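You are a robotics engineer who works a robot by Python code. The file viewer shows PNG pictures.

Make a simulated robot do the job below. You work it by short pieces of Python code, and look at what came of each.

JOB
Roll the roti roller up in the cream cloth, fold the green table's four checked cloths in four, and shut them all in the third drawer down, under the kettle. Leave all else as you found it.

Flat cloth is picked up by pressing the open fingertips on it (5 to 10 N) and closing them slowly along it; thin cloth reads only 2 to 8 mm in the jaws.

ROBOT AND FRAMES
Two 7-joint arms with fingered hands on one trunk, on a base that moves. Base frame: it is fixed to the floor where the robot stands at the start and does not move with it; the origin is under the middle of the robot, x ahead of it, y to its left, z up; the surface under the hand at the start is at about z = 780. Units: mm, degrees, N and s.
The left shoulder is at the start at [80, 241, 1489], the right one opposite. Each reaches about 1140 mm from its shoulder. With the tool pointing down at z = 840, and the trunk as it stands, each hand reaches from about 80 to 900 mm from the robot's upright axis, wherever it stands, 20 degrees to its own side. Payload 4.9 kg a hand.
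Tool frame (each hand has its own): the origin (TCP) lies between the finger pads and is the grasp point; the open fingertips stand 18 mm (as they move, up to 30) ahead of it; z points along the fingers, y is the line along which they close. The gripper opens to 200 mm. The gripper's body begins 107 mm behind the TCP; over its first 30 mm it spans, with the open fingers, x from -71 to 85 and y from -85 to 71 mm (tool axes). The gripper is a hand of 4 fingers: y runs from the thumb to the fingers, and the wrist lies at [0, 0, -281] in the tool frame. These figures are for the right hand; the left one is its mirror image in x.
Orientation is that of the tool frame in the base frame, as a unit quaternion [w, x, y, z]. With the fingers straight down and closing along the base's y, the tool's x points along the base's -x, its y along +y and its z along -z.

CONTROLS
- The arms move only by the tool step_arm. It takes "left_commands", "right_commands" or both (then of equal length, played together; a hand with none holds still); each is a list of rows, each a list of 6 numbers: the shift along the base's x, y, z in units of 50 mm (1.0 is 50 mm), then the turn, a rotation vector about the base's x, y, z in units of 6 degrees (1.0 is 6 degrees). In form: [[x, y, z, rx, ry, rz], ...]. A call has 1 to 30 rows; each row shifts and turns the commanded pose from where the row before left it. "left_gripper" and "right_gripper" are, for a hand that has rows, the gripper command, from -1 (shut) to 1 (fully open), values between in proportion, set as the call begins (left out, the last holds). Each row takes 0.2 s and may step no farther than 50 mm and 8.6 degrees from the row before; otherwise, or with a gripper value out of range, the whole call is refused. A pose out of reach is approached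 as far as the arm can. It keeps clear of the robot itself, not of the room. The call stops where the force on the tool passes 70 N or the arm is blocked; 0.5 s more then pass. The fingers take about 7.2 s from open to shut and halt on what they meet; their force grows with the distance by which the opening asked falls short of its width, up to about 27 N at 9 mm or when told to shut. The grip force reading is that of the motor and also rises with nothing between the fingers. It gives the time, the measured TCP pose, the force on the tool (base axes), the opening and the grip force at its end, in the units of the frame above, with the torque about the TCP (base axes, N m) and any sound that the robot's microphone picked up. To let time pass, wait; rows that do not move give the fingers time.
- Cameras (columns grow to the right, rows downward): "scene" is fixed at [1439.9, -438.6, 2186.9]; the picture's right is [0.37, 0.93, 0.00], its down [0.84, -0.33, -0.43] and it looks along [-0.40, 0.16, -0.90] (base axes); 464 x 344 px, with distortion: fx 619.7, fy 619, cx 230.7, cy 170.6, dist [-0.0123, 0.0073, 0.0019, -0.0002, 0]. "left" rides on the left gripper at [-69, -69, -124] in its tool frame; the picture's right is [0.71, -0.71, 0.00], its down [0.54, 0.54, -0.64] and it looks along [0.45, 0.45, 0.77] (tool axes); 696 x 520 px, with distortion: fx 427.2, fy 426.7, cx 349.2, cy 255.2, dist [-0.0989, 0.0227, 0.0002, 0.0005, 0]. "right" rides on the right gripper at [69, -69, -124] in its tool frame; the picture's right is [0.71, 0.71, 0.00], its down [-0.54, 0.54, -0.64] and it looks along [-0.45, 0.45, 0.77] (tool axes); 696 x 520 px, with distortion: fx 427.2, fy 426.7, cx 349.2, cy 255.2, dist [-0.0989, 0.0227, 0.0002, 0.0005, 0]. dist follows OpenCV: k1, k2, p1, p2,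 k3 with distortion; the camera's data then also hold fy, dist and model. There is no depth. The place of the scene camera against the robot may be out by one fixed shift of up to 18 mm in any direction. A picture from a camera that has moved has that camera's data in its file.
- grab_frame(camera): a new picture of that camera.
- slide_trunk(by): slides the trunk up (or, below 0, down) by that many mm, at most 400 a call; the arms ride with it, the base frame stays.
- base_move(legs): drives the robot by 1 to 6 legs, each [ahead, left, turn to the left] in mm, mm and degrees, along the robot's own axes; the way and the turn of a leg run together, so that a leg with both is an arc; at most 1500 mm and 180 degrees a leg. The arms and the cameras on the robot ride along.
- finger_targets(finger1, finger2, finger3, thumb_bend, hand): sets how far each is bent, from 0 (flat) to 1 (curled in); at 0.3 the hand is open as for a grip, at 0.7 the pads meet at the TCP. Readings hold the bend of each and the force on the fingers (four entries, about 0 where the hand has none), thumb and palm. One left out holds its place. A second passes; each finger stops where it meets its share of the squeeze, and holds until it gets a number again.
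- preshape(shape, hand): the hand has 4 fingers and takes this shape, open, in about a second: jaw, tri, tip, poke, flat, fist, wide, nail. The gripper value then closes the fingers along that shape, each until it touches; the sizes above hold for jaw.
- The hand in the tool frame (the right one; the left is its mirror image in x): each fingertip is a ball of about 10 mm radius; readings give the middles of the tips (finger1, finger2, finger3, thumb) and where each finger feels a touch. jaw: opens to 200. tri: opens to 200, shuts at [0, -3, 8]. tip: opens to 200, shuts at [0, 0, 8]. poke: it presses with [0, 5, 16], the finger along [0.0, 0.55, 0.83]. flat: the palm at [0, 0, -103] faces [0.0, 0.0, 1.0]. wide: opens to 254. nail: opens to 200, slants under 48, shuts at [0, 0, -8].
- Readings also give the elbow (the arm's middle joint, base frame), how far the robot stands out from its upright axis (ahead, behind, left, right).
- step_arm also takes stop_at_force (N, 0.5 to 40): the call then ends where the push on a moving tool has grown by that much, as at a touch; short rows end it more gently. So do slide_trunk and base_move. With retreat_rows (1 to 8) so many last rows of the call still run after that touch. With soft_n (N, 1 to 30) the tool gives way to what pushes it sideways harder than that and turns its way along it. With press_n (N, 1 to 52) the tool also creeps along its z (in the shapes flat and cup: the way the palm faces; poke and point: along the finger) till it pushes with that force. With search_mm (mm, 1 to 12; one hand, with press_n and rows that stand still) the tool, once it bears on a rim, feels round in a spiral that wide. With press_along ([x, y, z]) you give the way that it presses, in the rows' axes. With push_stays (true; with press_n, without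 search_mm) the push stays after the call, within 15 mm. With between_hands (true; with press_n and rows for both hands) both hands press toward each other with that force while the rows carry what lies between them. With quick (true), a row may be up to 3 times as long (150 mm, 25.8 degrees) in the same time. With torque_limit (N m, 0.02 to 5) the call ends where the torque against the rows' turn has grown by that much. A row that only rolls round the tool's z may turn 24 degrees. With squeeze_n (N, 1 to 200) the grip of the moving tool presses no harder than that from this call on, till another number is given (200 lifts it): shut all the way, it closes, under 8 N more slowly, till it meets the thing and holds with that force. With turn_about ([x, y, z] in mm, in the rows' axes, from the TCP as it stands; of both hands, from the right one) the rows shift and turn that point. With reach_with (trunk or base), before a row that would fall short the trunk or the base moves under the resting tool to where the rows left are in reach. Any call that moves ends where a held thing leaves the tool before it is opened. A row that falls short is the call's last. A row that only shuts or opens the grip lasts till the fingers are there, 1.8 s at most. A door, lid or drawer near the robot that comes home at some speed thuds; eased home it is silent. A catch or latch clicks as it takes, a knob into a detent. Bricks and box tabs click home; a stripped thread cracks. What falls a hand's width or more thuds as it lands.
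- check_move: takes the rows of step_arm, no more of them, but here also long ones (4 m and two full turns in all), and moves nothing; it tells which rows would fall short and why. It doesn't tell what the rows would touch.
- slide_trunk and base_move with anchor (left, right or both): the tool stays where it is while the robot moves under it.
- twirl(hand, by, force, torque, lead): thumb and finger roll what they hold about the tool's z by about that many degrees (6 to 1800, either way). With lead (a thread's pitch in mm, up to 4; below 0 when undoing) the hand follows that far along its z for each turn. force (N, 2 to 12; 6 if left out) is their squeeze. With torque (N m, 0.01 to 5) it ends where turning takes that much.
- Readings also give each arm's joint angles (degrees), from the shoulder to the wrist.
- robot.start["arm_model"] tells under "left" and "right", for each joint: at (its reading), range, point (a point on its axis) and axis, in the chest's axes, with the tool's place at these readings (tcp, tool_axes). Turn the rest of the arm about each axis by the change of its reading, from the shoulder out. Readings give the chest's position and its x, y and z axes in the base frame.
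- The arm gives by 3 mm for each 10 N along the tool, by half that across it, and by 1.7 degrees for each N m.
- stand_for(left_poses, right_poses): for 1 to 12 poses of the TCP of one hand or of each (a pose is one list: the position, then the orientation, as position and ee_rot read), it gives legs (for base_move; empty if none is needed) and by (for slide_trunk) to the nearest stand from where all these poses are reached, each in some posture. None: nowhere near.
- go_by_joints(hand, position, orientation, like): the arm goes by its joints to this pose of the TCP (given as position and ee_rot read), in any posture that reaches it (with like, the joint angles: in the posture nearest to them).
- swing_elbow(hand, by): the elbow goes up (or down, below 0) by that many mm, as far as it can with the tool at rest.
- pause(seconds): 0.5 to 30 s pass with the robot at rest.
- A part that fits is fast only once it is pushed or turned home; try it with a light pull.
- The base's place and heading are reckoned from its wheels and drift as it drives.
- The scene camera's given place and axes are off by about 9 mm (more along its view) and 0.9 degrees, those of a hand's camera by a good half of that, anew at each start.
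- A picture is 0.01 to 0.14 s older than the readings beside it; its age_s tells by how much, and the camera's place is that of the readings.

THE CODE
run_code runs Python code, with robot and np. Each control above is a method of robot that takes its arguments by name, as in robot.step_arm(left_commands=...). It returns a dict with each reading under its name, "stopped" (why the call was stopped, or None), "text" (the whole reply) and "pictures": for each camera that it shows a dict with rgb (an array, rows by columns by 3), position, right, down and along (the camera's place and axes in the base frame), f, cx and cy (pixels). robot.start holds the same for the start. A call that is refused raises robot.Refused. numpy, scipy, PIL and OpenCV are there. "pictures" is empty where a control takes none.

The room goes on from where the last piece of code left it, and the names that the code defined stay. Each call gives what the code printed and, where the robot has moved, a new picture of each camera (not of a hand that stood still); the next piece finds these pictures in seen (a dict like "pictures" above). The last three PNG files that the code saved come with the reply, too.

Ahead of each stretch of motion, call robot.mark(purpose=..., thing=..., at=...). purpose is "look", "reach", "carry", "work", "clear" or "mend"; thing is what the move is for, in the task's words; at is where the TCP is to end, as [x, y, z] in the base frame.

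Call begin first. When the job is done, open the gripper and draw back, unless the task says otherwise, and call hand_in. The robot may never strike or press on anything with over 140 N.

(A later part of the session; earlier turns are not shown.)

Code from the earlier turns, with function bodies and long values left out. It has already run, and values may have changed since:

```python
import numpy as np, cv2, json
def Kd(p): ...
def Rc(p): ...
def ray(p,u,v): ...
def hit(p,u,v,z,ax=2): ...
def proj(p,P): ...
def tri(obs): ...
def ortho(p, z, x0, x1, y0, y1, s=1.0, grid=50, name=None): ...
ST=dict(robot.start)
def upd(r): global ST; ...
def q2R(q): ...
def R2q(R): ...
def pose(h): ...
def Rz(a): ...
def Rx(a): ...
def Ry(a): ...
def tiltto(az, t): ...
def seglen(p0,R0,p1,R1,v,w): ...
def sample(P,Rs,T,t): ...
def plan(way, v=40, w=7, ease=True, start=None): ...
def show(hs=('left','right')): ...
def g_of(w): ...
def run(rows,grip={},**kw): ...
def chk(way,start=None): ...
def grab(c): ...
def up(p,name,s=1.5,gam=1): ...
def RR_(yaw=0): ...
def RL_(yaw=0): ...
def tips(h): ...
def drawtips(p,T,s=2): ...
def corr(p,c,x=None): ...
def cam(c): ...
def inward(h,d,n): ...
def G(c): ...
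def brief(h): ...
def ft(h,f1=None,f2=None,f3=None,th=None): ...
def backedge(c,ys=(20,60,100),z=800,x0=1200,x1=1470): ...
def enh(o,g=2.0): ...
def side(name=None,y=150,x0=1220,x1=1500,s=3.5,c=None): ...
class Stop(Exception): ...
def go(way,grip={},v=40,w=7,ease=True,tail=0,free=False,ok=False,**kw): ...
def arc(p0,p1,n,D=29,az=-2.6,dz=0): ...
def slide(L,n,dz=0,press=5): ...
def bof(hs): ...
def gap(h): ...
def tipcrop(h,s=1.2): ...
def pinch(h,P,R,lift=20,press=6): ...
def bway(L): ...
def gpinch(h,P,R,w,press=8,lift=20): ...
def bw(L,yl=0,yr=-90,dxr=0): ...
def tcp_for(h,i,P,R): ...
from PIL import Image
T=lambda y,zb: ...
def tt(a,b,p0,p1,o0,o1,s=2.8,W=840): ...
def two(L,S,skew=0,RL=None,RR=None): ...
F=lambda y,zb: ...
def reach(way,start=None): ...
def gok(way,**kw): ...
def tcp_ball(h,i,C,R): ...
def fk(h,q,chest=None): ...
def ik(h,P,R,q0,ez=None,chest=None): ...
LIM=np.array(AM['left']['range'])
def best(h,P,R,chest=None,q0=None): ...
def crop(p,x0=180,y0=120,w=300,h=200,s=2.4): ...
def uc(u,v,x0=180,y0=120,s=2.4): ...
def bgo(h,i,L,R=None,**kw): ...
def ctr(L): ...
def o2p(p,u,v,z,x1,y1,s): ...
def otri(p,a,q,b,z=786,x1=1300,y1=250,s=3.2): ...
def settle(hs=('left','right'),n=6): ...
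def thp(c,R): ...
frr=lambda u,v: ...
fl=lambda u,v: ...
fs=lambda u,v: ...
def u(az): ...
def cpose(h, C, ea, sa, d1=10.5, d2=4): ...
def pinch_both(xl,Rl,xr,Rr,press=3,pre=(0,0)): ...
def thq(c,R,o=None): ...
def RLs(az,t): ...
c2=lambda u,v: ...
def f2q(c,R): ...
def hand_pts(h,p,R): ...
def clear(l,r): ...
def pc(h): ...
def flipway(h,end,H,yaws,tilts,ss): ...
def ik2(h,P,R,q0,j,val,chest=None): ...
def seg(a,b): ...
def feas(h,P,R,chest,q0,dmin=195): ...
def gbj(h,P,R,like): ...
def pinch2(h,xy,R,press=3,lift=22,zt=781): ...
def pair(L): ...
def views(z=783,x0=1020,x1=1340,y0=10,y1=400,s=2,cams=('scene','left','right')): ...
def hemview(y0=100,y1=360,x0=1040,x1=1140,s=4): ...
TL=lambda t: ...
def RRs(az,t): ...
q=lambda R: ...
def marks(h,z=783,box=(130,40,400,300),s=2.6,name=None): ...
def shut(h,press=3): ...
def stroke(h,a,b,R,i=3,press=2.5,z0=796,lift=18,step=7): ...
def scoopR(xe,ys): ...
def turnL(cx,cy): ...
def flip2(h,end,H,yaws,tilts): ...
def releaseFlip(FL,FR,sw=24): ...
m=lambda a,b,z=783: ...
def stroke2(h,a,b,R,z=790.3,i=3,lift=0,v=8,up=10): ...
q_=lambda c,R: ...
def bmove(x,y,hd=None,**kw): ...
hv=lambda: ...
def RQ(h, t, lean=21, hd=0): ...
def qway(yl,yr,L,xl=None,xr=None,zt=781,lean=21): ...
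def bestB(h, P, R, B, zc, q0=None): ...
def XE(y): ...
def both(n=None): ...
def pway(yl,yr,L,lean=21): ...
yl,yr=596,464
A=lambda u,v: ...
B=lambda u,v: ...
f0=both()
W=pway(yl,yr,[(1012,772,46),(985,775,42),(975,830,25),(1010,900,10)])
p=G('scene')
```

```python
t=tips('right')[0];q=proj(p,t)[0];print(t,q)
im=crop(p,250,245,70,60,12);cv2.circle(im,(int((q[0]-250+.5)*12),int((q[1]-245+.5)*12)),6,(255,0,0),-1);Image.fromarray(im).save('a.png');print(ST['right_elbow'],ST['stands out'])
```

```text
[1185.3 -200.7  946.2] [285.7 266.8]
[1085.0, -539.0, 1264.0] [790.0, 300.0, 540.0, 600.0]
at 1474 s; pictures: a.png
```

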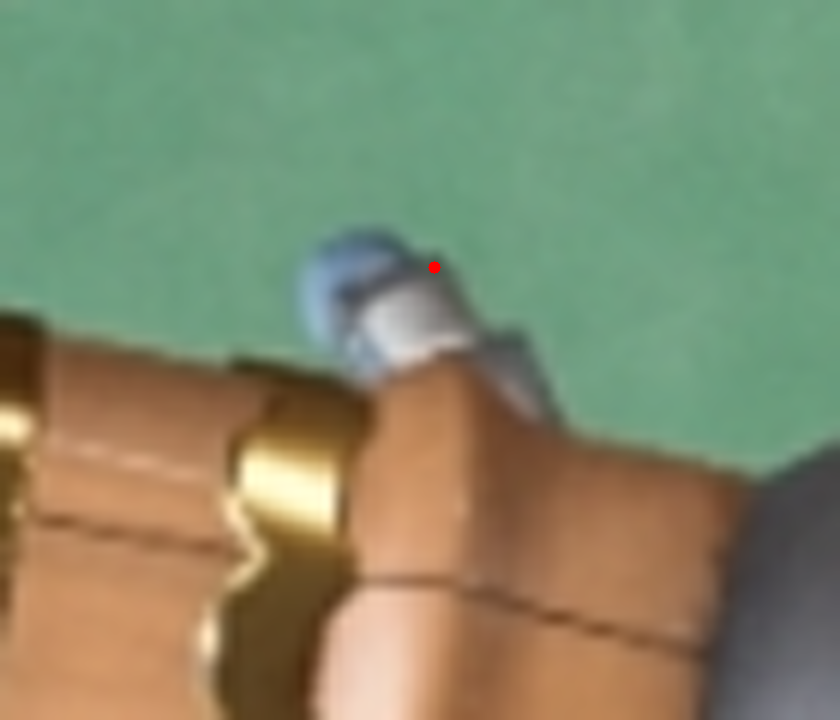

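```python
robot.mark(purpose='reach',thing='purple checked cloth',at=[1490,-300,905])
gok({'left':[((1390,40,935),RL_(-12))],'right':[((1420,-215,935),RR_(12))]},v=30,w=8)
bmove(749,-45,-16);print(ST['right_elbow'],ST['stands out'])
r=upd(robot.slide_trunk(by=-140,anchor='both'));print(r['stopped'],ST['chest position'],ST['right_elbow'])
gok({'left':[((1500,-300,905),RL_(0))],'right':[((1490,-560,905),RR_(0))]},v=35);print(ST['right_elbow'],ST['left_joint angles'],ST['right_joint angles'])
P=views(z=786,x0=1470,x1=1800,y0=-660,y1=-280,s=2.6,cams=('left','right'))
```

```text
None [751.5, -47.4, -15.5]
[1031.0, -626.0, 1286.0] [860.0, 300.0, 470.0, 570.0]
None [757.2, -48.8, 1302.1] [1036.0, -646.0, 1217.0]
[1073.0, -615.0, 1219.0] [9.0, 72.0, -76.3, 66.2, 67.7, -94.3, -20.7] [35.5, 79.5, -88.3, 64.4, 79.6, -86.7, -76.4]
at 1483 s; pictures: scene, right, left, l.png, r.png
```

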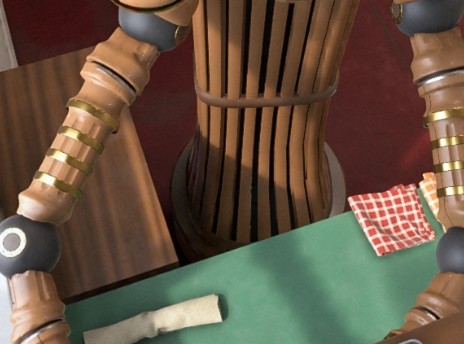

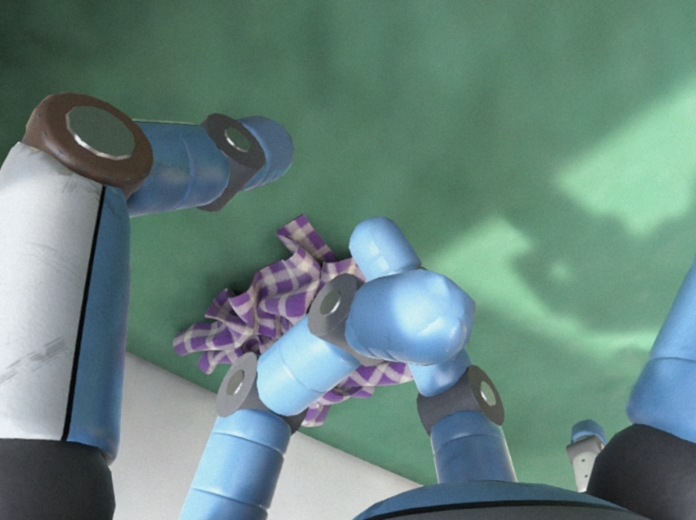

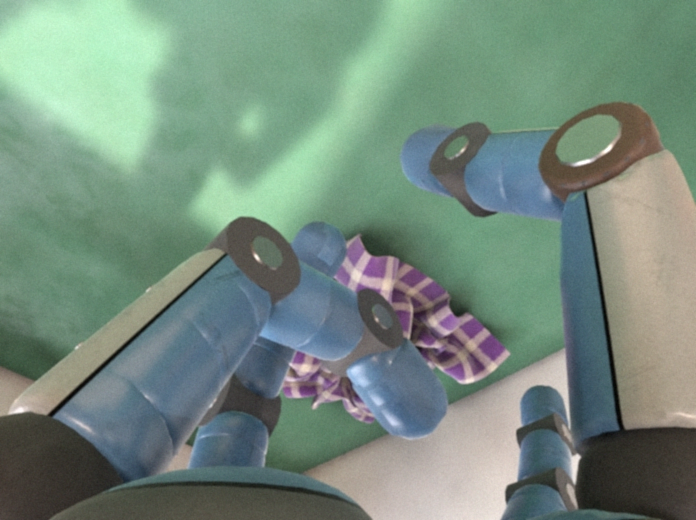

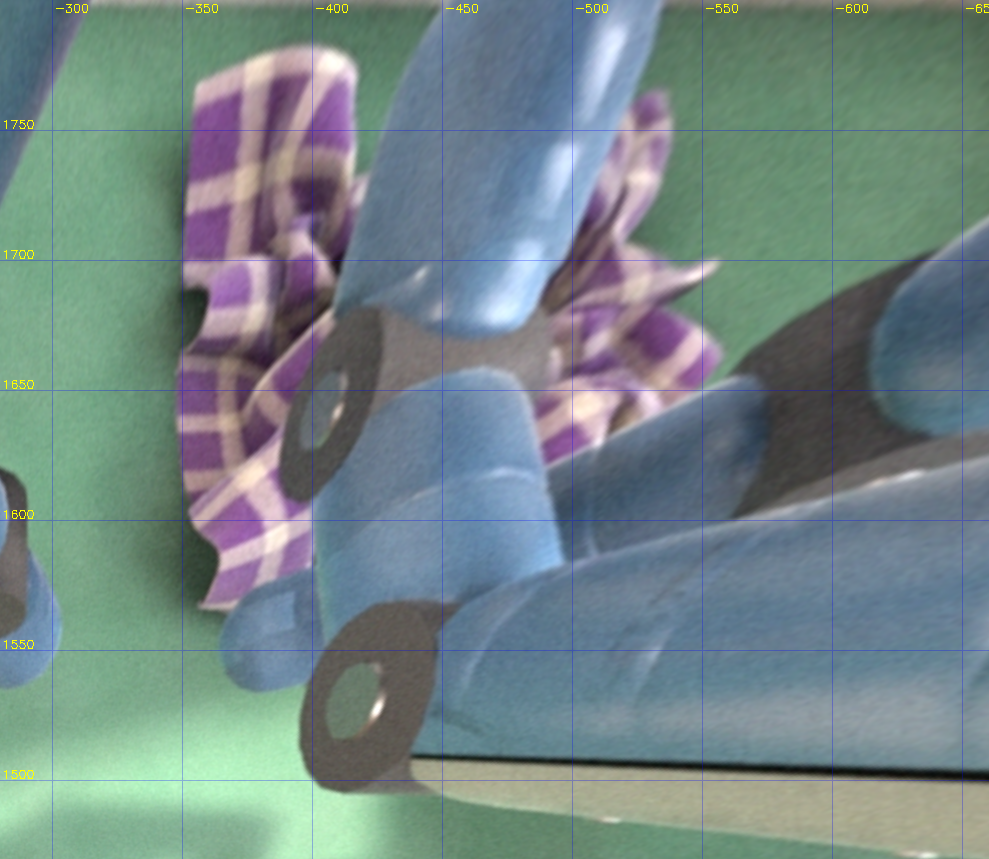

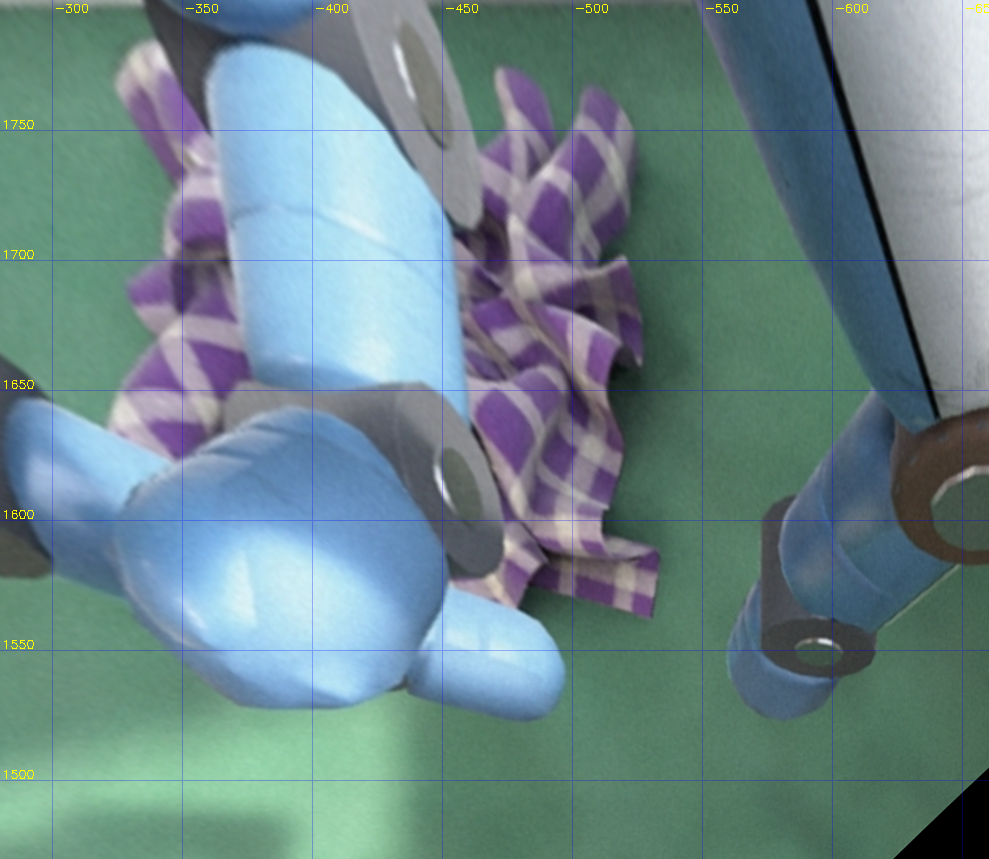

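```python
Image.fromarray(np.hstack([crop(P['left'],270,200,250,240,4),crop(P['right'],165,195,250,240,4)])).save('a.png')
# find older pictures that see the purple heap from above
import json,glob
cands=[]
for f in sorted(glob.glob('pics/*_*t.json')):
    try: j=json.load(open(f))
    except: continue
    if 'position' not in j: continue
    o=np.array(j['position']);d=np.array([1650,-460,790])-o;al=np.array(j['along'])
    c=d@al/np.linalg.norm(d)
    if c>.8: 
        im=np.array(Image.open(f[:-5]+'.png').convert('RGB')).astype(int)
        m=((im[...,0]>im[...,1]+25)&(im[...,2]>im[...,1]+35)).sum();cands.append((m,f,o.round()))
cands.sort(key=lambda a:-a[0]);print(cands[:12])
```

```text
[(np.int64(4734), 'pics/1791_right.json', array([1421., -419., 1024.])), (np.int64(4485), 'pics/1790_right.json', array([1421., -419., 1024.])), (np.int64(3004), 'pics/2165_left.json', array([1432., -231., 1027.])), (np.int64(2694), 'pics/2167_left.json', array([1432., -231., 1027.])), (np.int64(2637), 'pics/755_right.json', array([1233., -300., 1024.])), (np.int64(2444), 'pics/519_right.json', array([1381., -116., 1004.])), (np.int64(2441), 'pics/531_right.json', array([1381., -116., 1005.])), (np.int64(2302), 'pics/507_right.json', array([1381., -116., 1004.])), (np.int64(2242), 'pics/506_right.json', array([1381., -116., 1004.])), (np.int64(2232), 'pics/512_right.json', array([1381., -116., 1004.])), (np.int64(2229), 'pics/641_right.json', array([1401., -121., 1024.])), (np.int64(2203), 'pics/655_right.json', array([1401., -121., 1024.]))]
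at 1483 s; pictures: a.png
```

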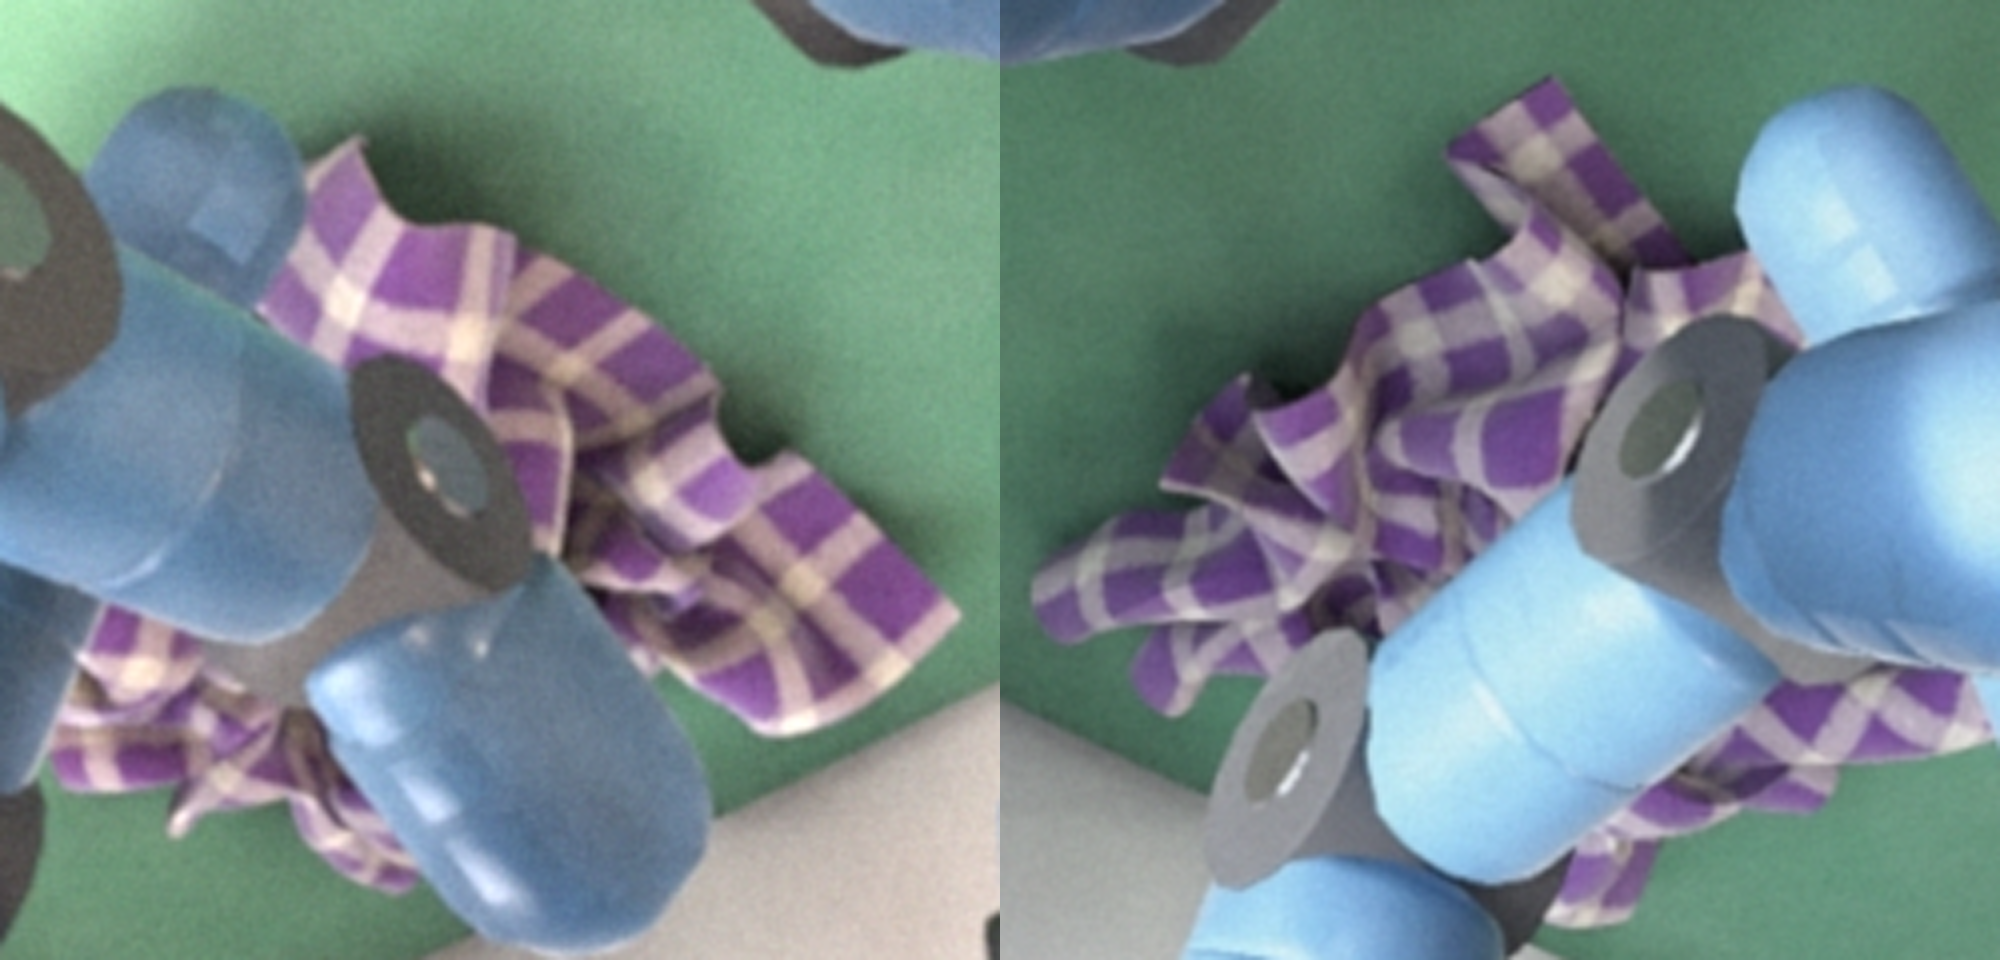

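```python
def load(n):
    j=json.load(open(f'pics/{n}.json'));j['rgb']=np.array(Image.open(f'pics/{n}.png').convert('RGB'));return corr(j,n.split('_')[1])
o=[]
for n in ('1791_right','755_right'):
    q=load(n);im=q['rgb'].astype(int);m=((im[...,0]>im[...,1]+25)&(im[...,2]>im[...,1]+35));ys,xs=np.nonzero(m);cx_,cy_=int(np.median(xs)),int(np.median(ys))
    x0=int(np.clip(cx_-120,0,696-240));y0=int(np.clip(cy_-120,0,520-240));o.append(crop(q,x0,y0,240,240,4))
Image.fromarray(np.hstack(o)).save('a.png')
Image.fromarray(np.hstack([ortho(load(n),790,1490,1800,-620,-320,3) for n in ('1791_right','755_right')])).save('b.png')
```

```text
at 1483 s; pictures: a.png, b.png
```

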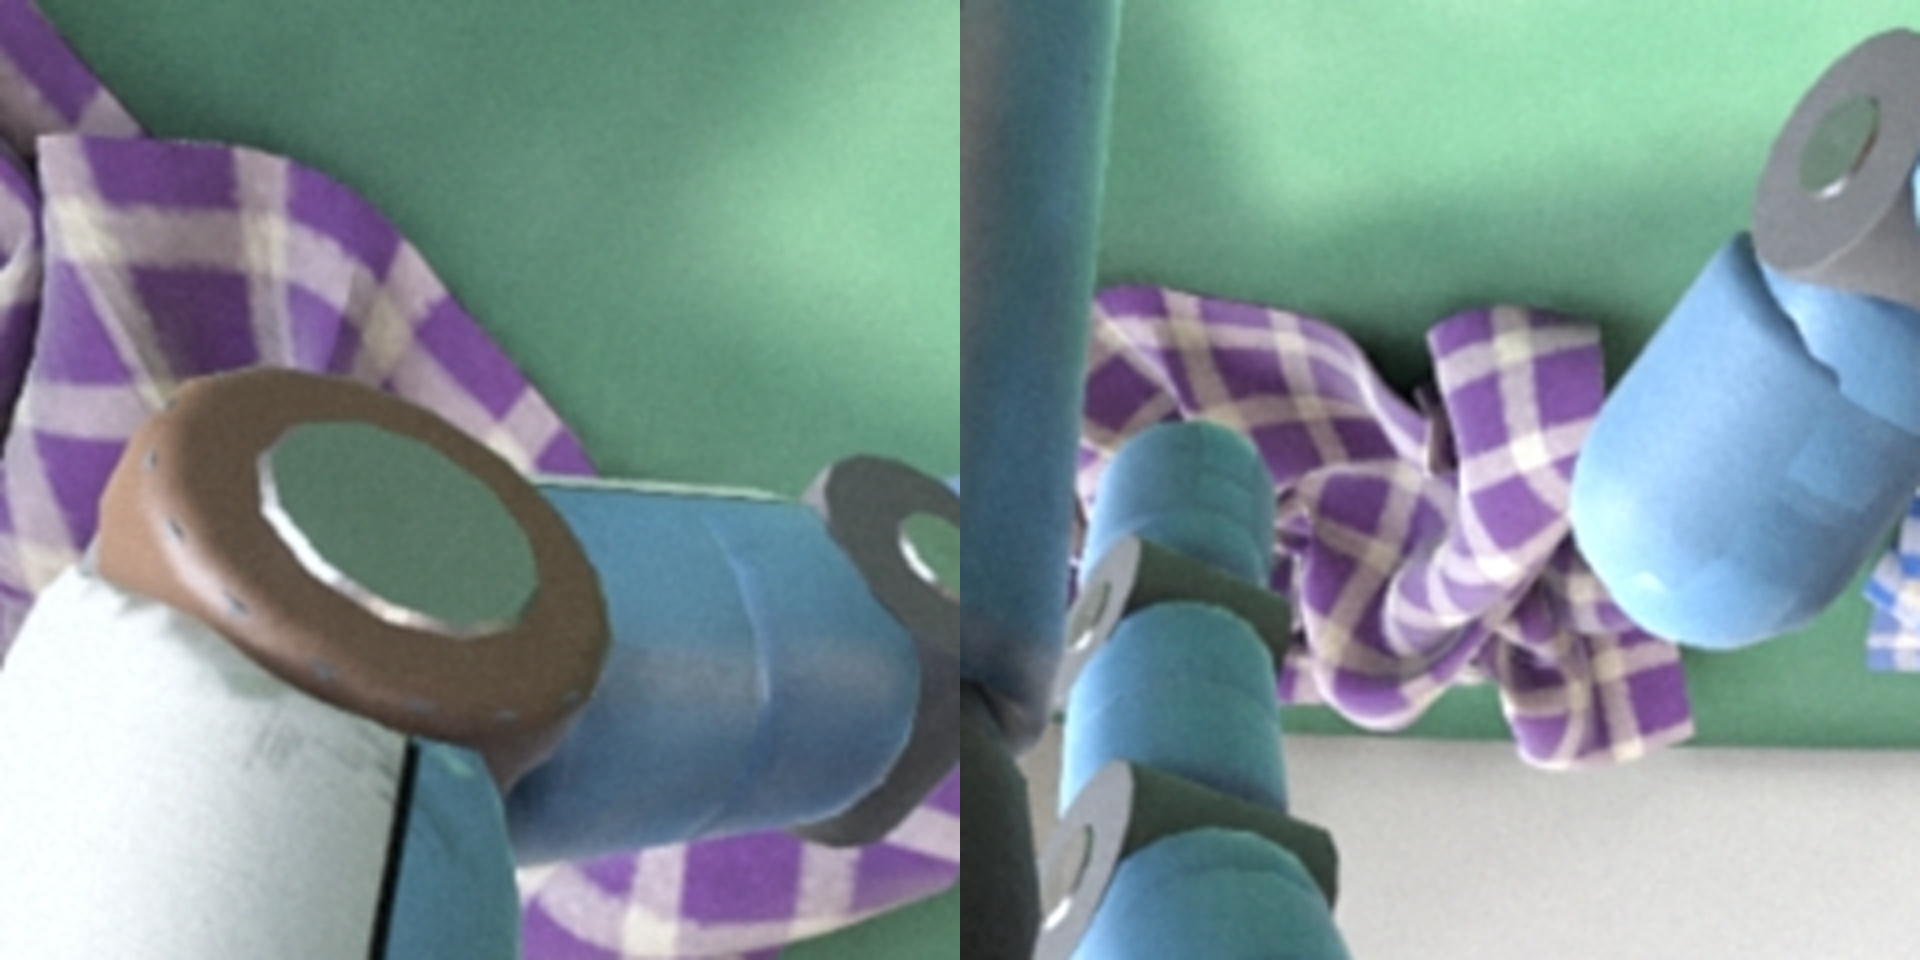

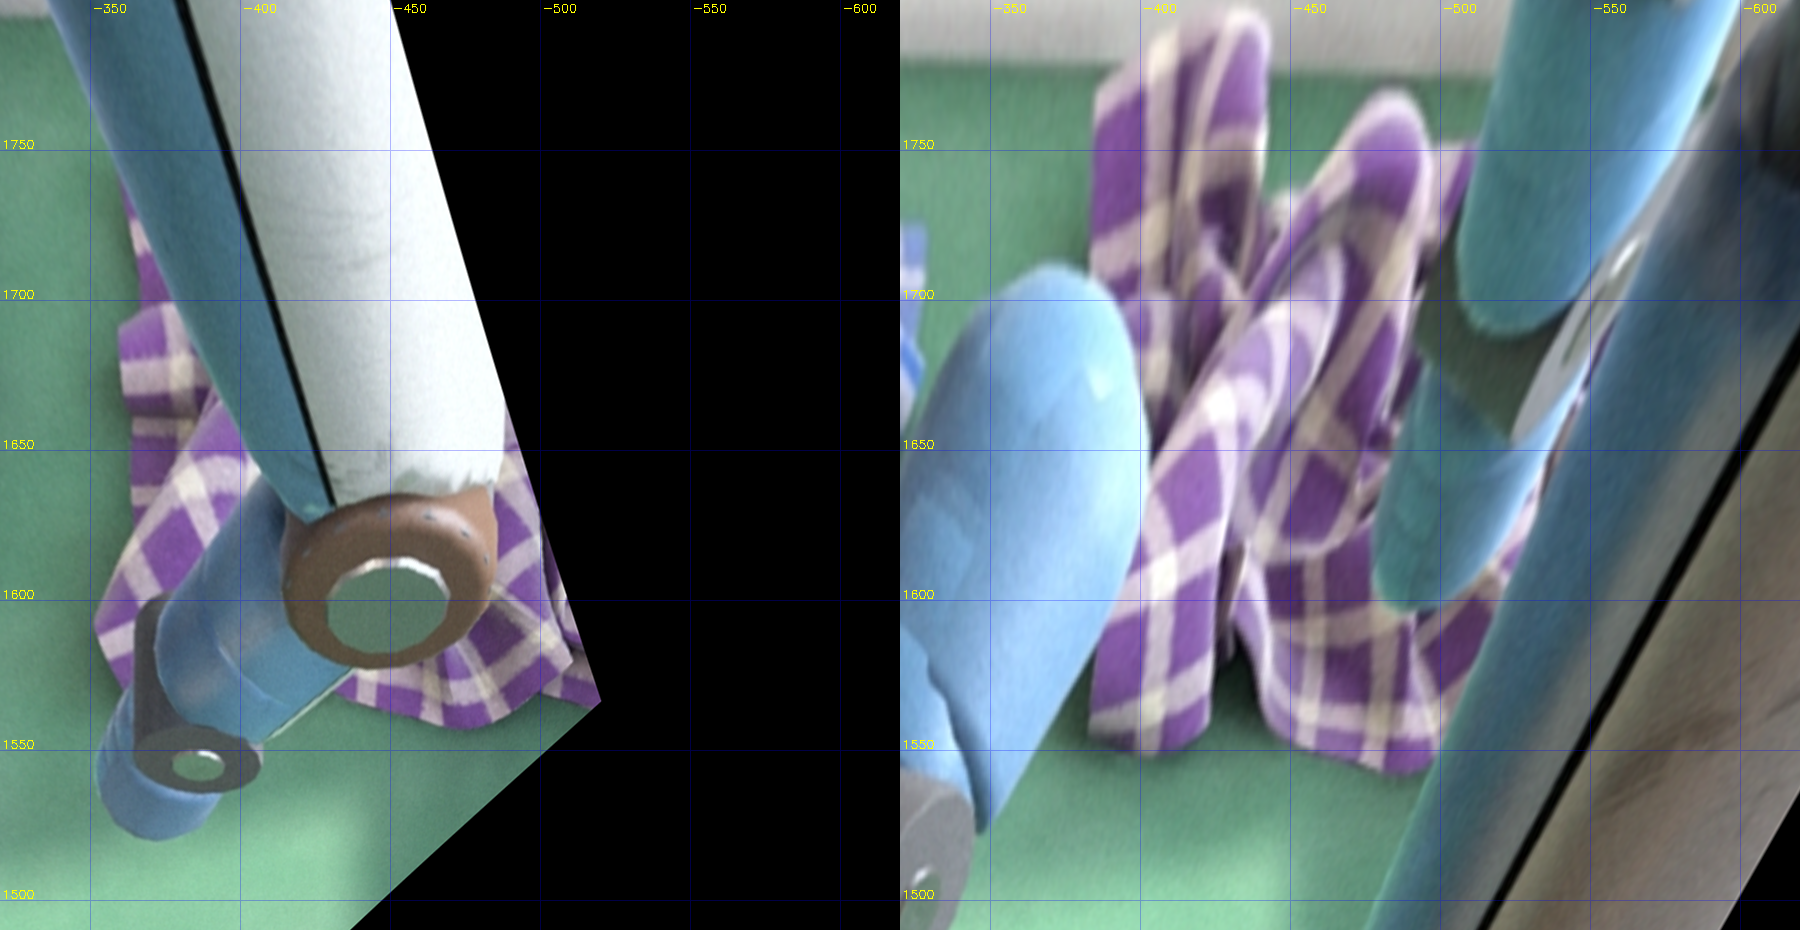

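```python
robot.mark(purpose='reach',thing='purple checked cloth',at=[1570,-385,840])
oT=np.array([0,-39.,8.]);q_=lambda c,R:(np.array(c,float)-R.apply(oT),R)
RL1=tiltto(290,25)*RL_(-10);RS=tiltto(65,24)*RR_(-20)
W={'left':[q_((1562,-335,838),RL1)],'right':[q_((1558,-545,825),RS)]}
print(clear(W['left'][0],W['right'][0]),W)
gok(W,v=22);print(ST['right_elbow'],ST['left_joint angles'],ST['right_joint angles'])
pl0=P['left'];pr0=P['right']
pl=G('left');pr=G('right')
Image.fromarray(np.hstack([crop(pl,230,110,250,240,4),crop(pr,200,110,250,240,4)])).save('a.png')
```

```text
(90, (np.int64(1), np.int64(1))) {'left': [(array([1566.4, -366.8,  861.5]), Rotation.from_matrix(array([[ 1. ,  0.1,  0.1],
                            [ 0.2, -0.9, -0.4],
                            [ 0.1,  0.4, -0.9]])))], 'right': [(array([1568.5, -514.3,  848.1]), Rotation.from_matrix(array([[-0.9,  0.3,  0.2],
                            [ 0.3,  0.9,  0.4],
                            [-0. ,  0.4, -0.9]])))]}
[1106.0, -556.0, 1164.0] [10.9, 63.5, -69.8, 63.4, 60.7, -69.7, -18.4] [26.8, 71.0, -75.1, 40.8, 89.2, -76.1, -76.4]
at 1485 s; pictures: scene, right, left, a.png
```

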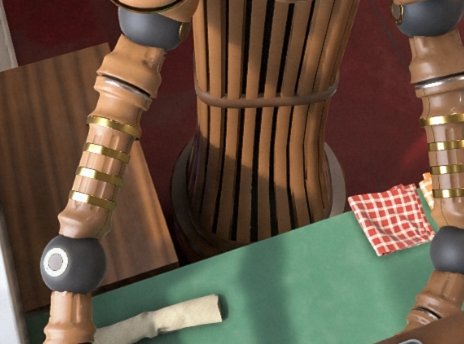

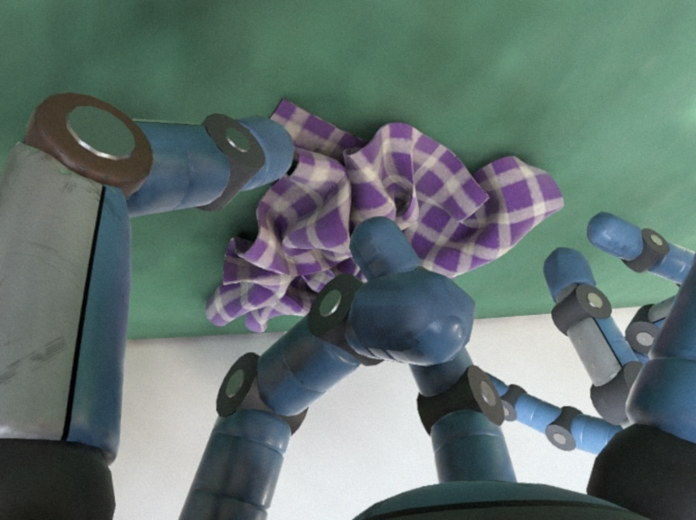

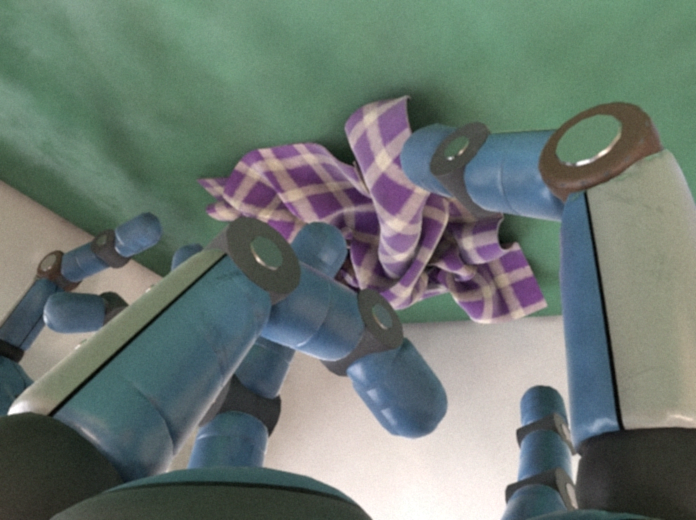

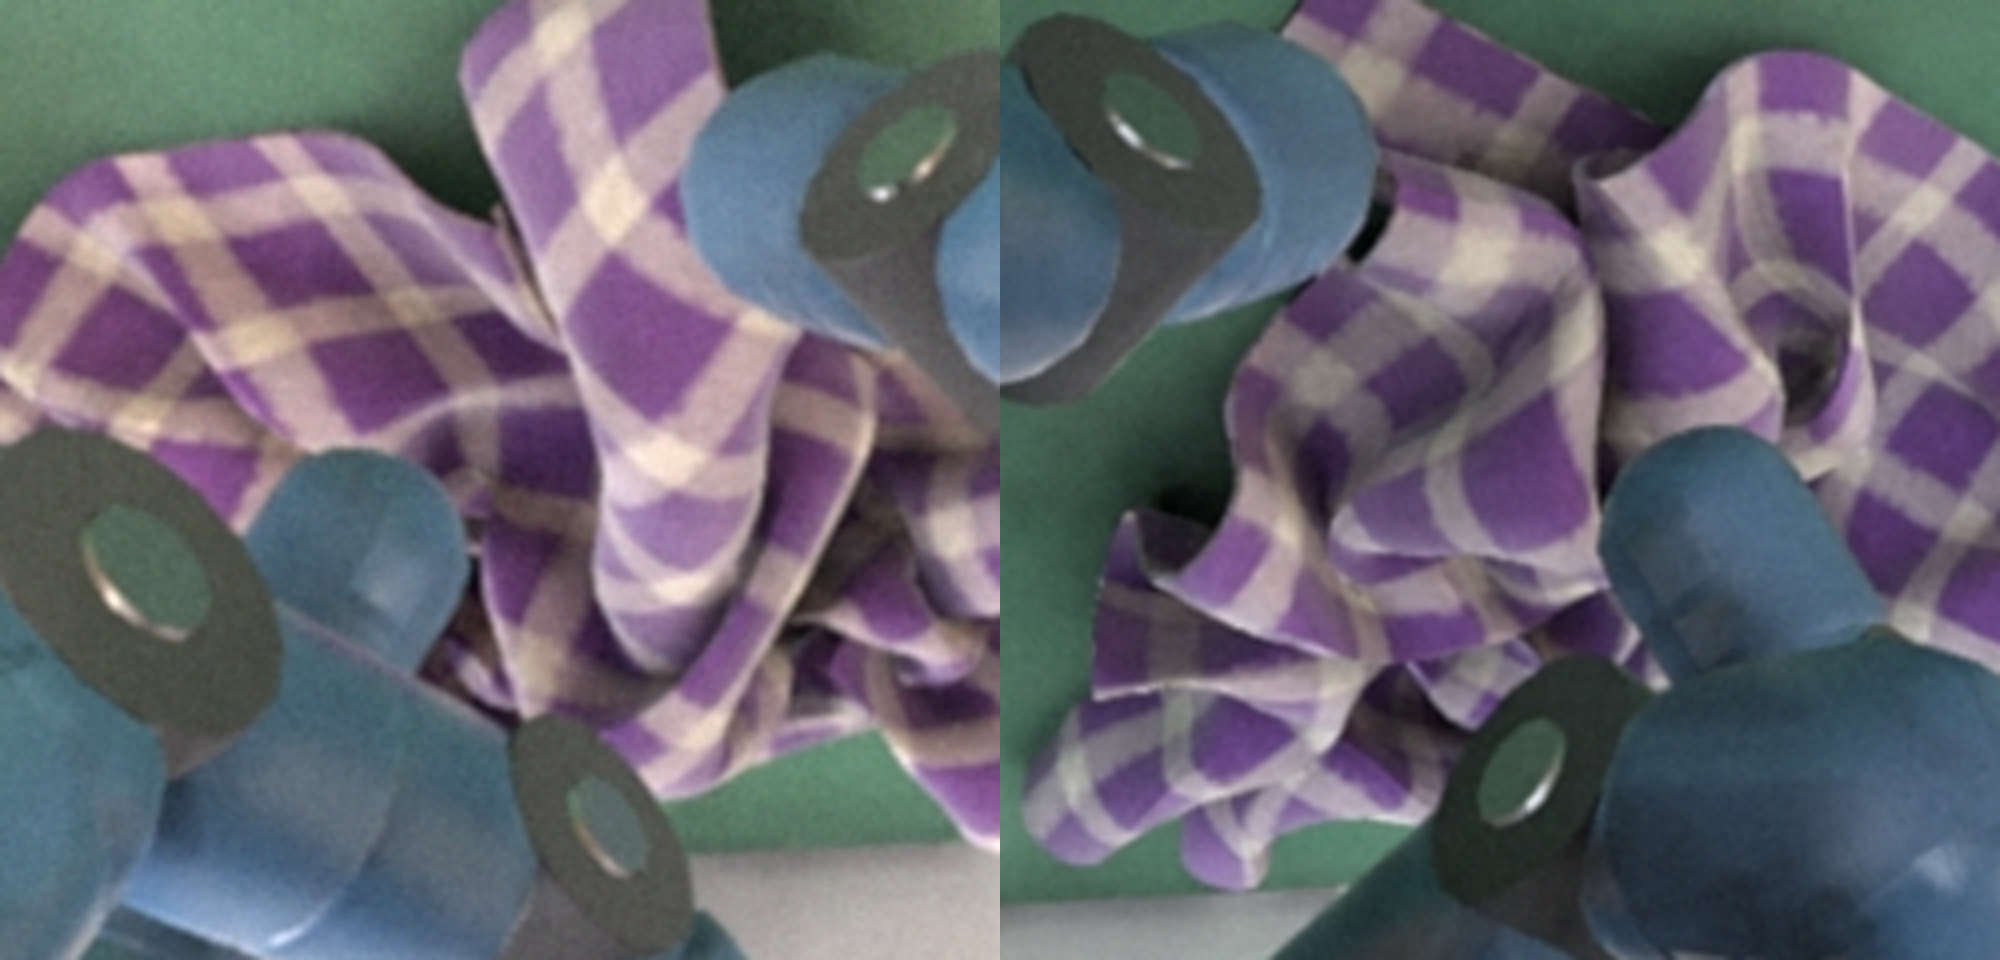

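```python
Image.fromarray(np.hstack([crop(pl,330,80,110,110,8),crop(pr,460,135,110,110,8)])).save('a.png')
print(tri([(pl,408,96),(pl0,359.5,234.5)]))
```

```text
(array([1565.8, -355.1,  789. ]), array([0.2, 0.2]))
at 1485 s; pictures: a.png
```

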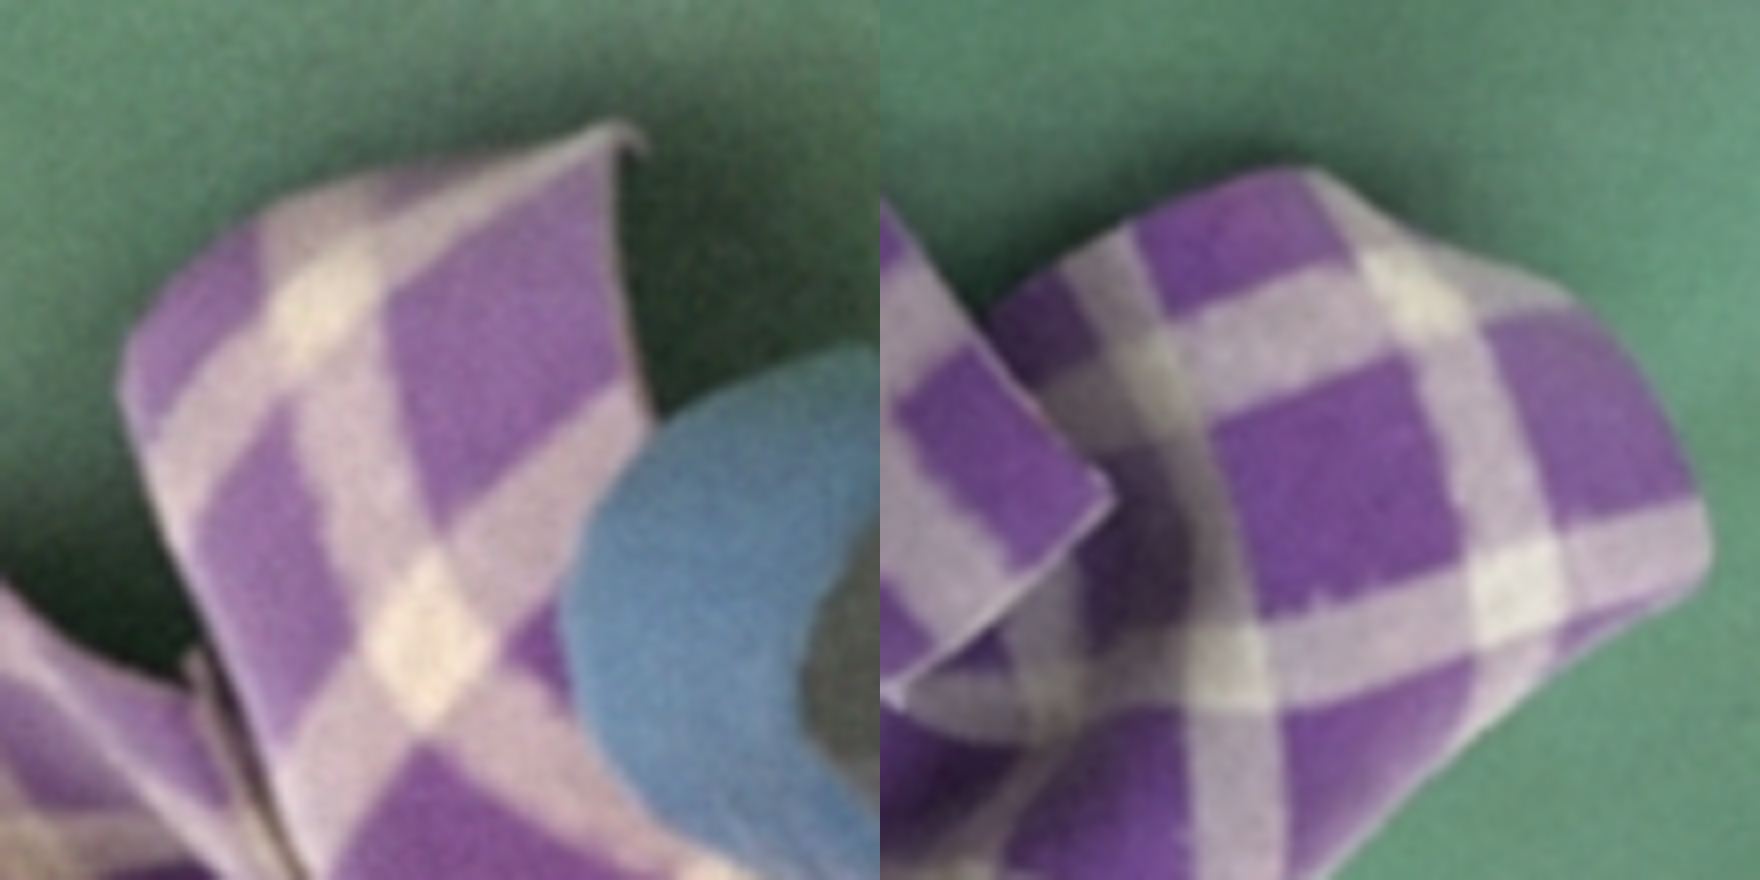

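```python
print(hit(pr,285,99,782),hit(pr0,302,214,782),ST['left_fingertips'][3],ST['right_fingertips'][3])
robot.mark(purpose='work',thing='purple checked cloth',at=[1450,-310,812])
oL=np.array(ST['left_fingertips'][3]);oR=np.array(ST['right_fingertips'][3])
RL1=tiltto(290,29)*RL_(-10);RS=tiltto(70,27)*RR_(-15)
qL=lambda c,R=None:(np.array(c,float)-(R or RL1).apply(oL),R or RL1);qR=lambda c,R=None:(np.array(c,float)-(R or RS).apply(oR),R or RS)
W={'left':[qL((1580,-369,824)),qL((1579,-368,790.6))],'right':[qR((1573,-521,812)),qR((1573,-521,790.6))]}
print([clear(a,b)[0] for a,b in zip(W['left'],W['right'])]);chk(W)
```

```text
[1564.9 -526.   782. ] [1565.3 -528.6  782. ] [0.1, -38.9, 8.0] [0.7, -39.8, 8.9]
[43, 43]
every row is in reach
left fingertips at the last pose, as now bent (base frame): [[1598.0, -368.0, 868.0], [1585.0, -415.0, 816.0], [1717.0, -367.0, 837.0], [1578.0, -369.0, 791.0]]
right fingertips at the last pose, as now bent (base frame): [[1444.0, -457.0, 820.0], [1585.0, -474.0, 815.0], [1547.0, -508.0, 866.0], [1573.0, -522.0, 791.0]]
at 1485 s; pictures: scene
```

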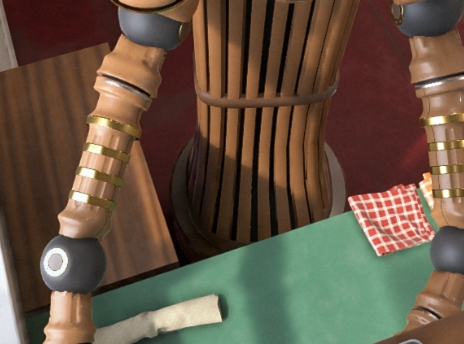

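```python
gok({'right':[qR((1574,-518,806)),qR((1574,-518,790.4))]},v=12);brief('right');print(clear(pose('left'),pose('right')))
W={'left':[qL((1575,-360,826)),qL((1580,-368,818)),qL((1579,-368,790.4))],'right':[qR((1569,-523,790.4)),qR((1564,-529,790.4)),qR((1556,-536,790.4))]}
print([clear(a,b)[0] for a,b in zip(W['left'],W['right'])])
gok(W,v=10);brief('left');brief('right');print(tips('left')[3],tips('right')[3])
Image.fromarray(np.hstack([crop(G('left'),260,60,250,240,3.6),crop(G('right'),190,60,250,240,3.6)])).save('a.png')
```

```text
right 1486.8 [1585.7, -489.1, 816.4] F [-3.5, -1.4, 2.7] w 131.0 g 0.0 b [0.03, 0.68, 1.0, 0.58] tips [[140.5, -10.1], [15.3, 8.7], [25.5, -56.4], [-37.7, 8.4]] 
(83, (np.int64(1), np.int64(1)))
[64, 58, 59]
left 1489.9 [1582.9, -397.7, 816.6] F [-0.2, -0.1, 0.5] w 64.4 g 0.1 b [1.0, 0.68, 0.0, 0.58] tips [[25.9, -57.2], [15.4, 8.6], [139.1, -10.5], [-38.4, 6.7]] 
right 1489.9 [1563.9, -504.6, 817.0] F [-0.7, -0.9, -1.7] w 131.4 g 0.0 b [0.03, 0.68, 1.0, 0.58] tips [[140.5, -10.1], [15.3, 8.7], [25.5, -56.4], [-38.9, 7.6]] 
[1579.3 -367.3  792.4] [1556.8 -535.   792.6]
at 1490 s; pictures: scene, right, left, a.png
```

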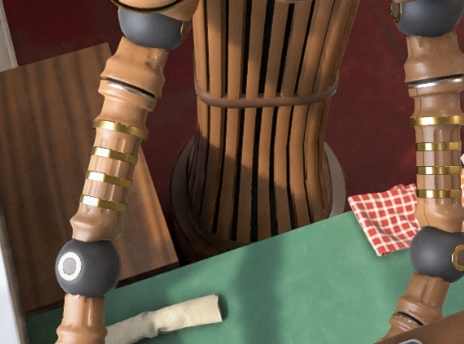

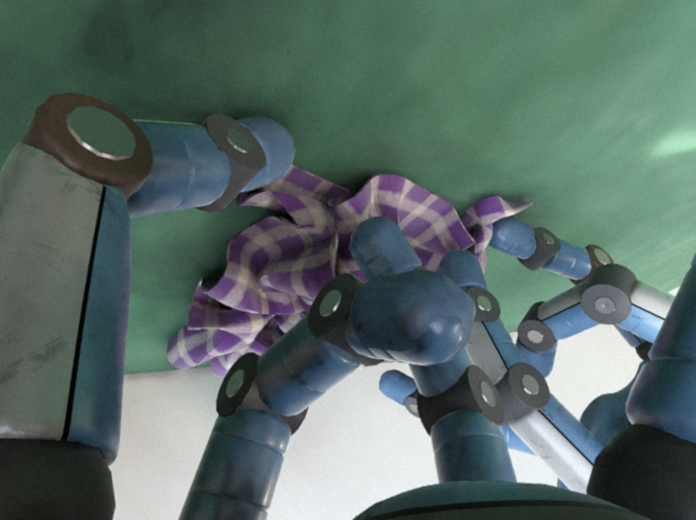

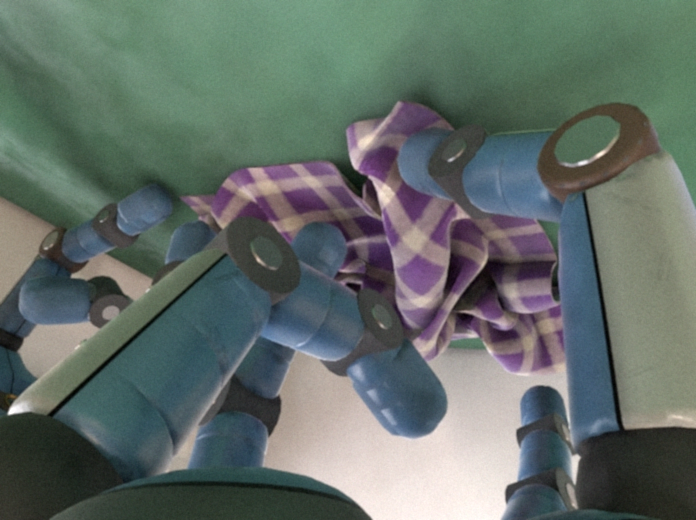

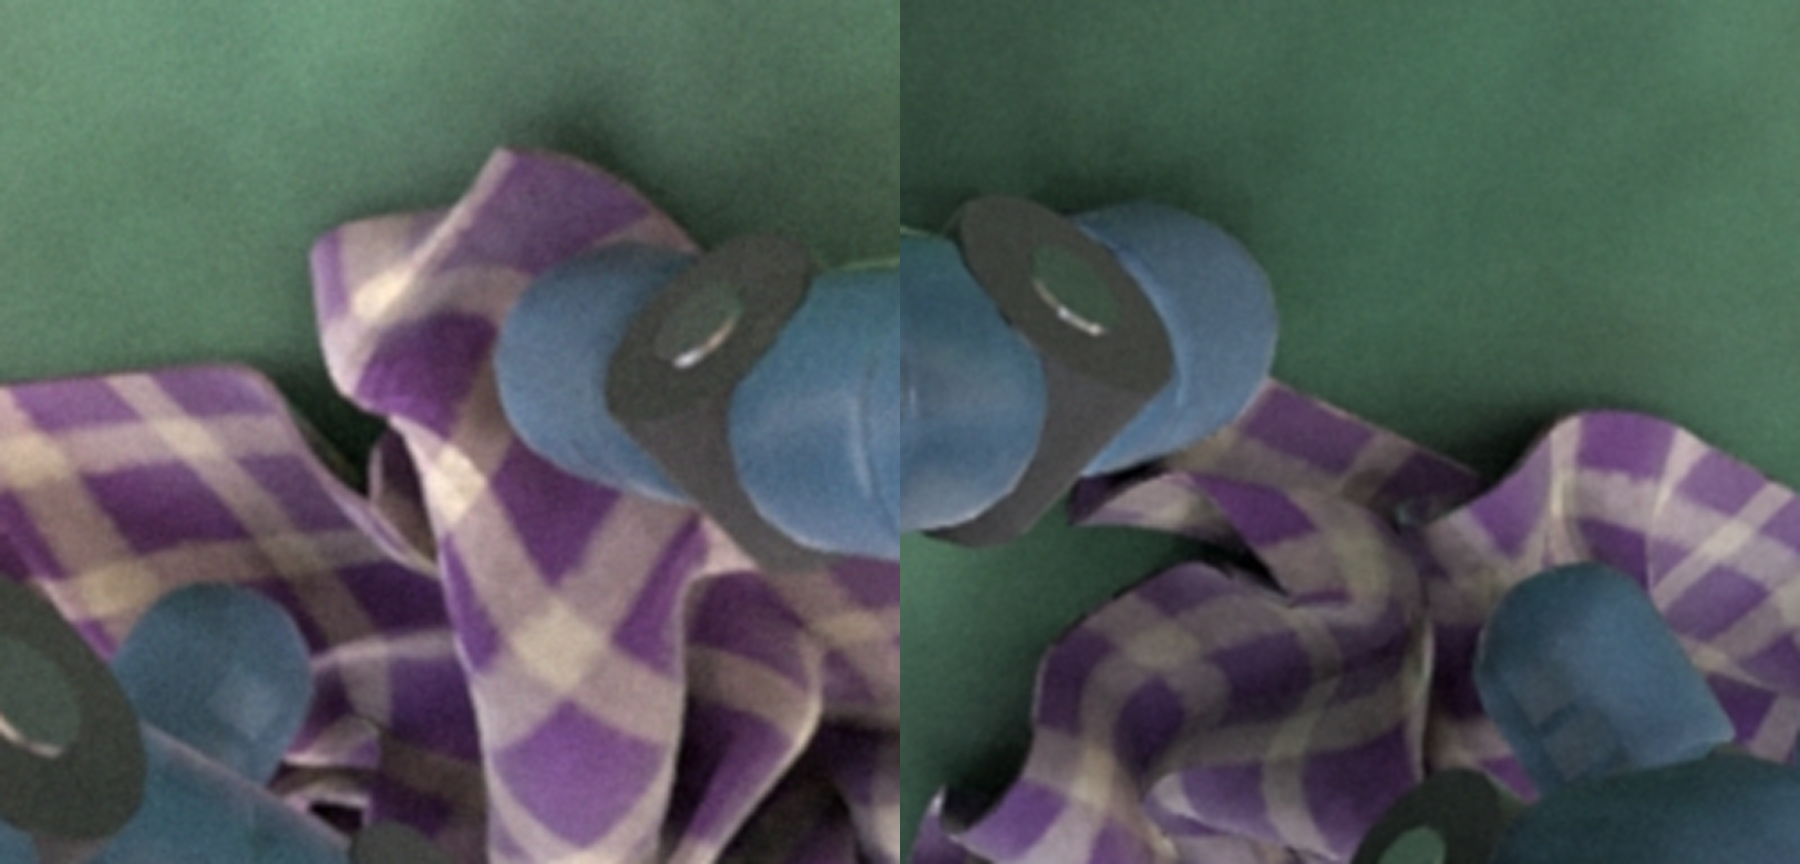

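```python
pl=G('left');pr=G('right')
Image.fromarray(np.hstack([crop(pl,110,160,130,110,7),crop(pr,440,170,130,110,7)])).save('a.png')
Image.fromarray(np.hstack([ortho(pl,783,1520,1640,-570,-450,6,10),ortho(pr,783,1520,1640,-570,-450,6,10)])).save('b.png')
print(ST['right_finger forces'],ST['left_finger forces'],ST['right_wrist_force'])
```

```text
[0.1, 0.1, 0.1, 0.0, 0.0, 0.0] [0.0, 0.1, 0.1, 0.0, 0.1, 0.1] [-0.7, -0.9, -1.7]
at 1490 s; pictures: a.png, b.png
```

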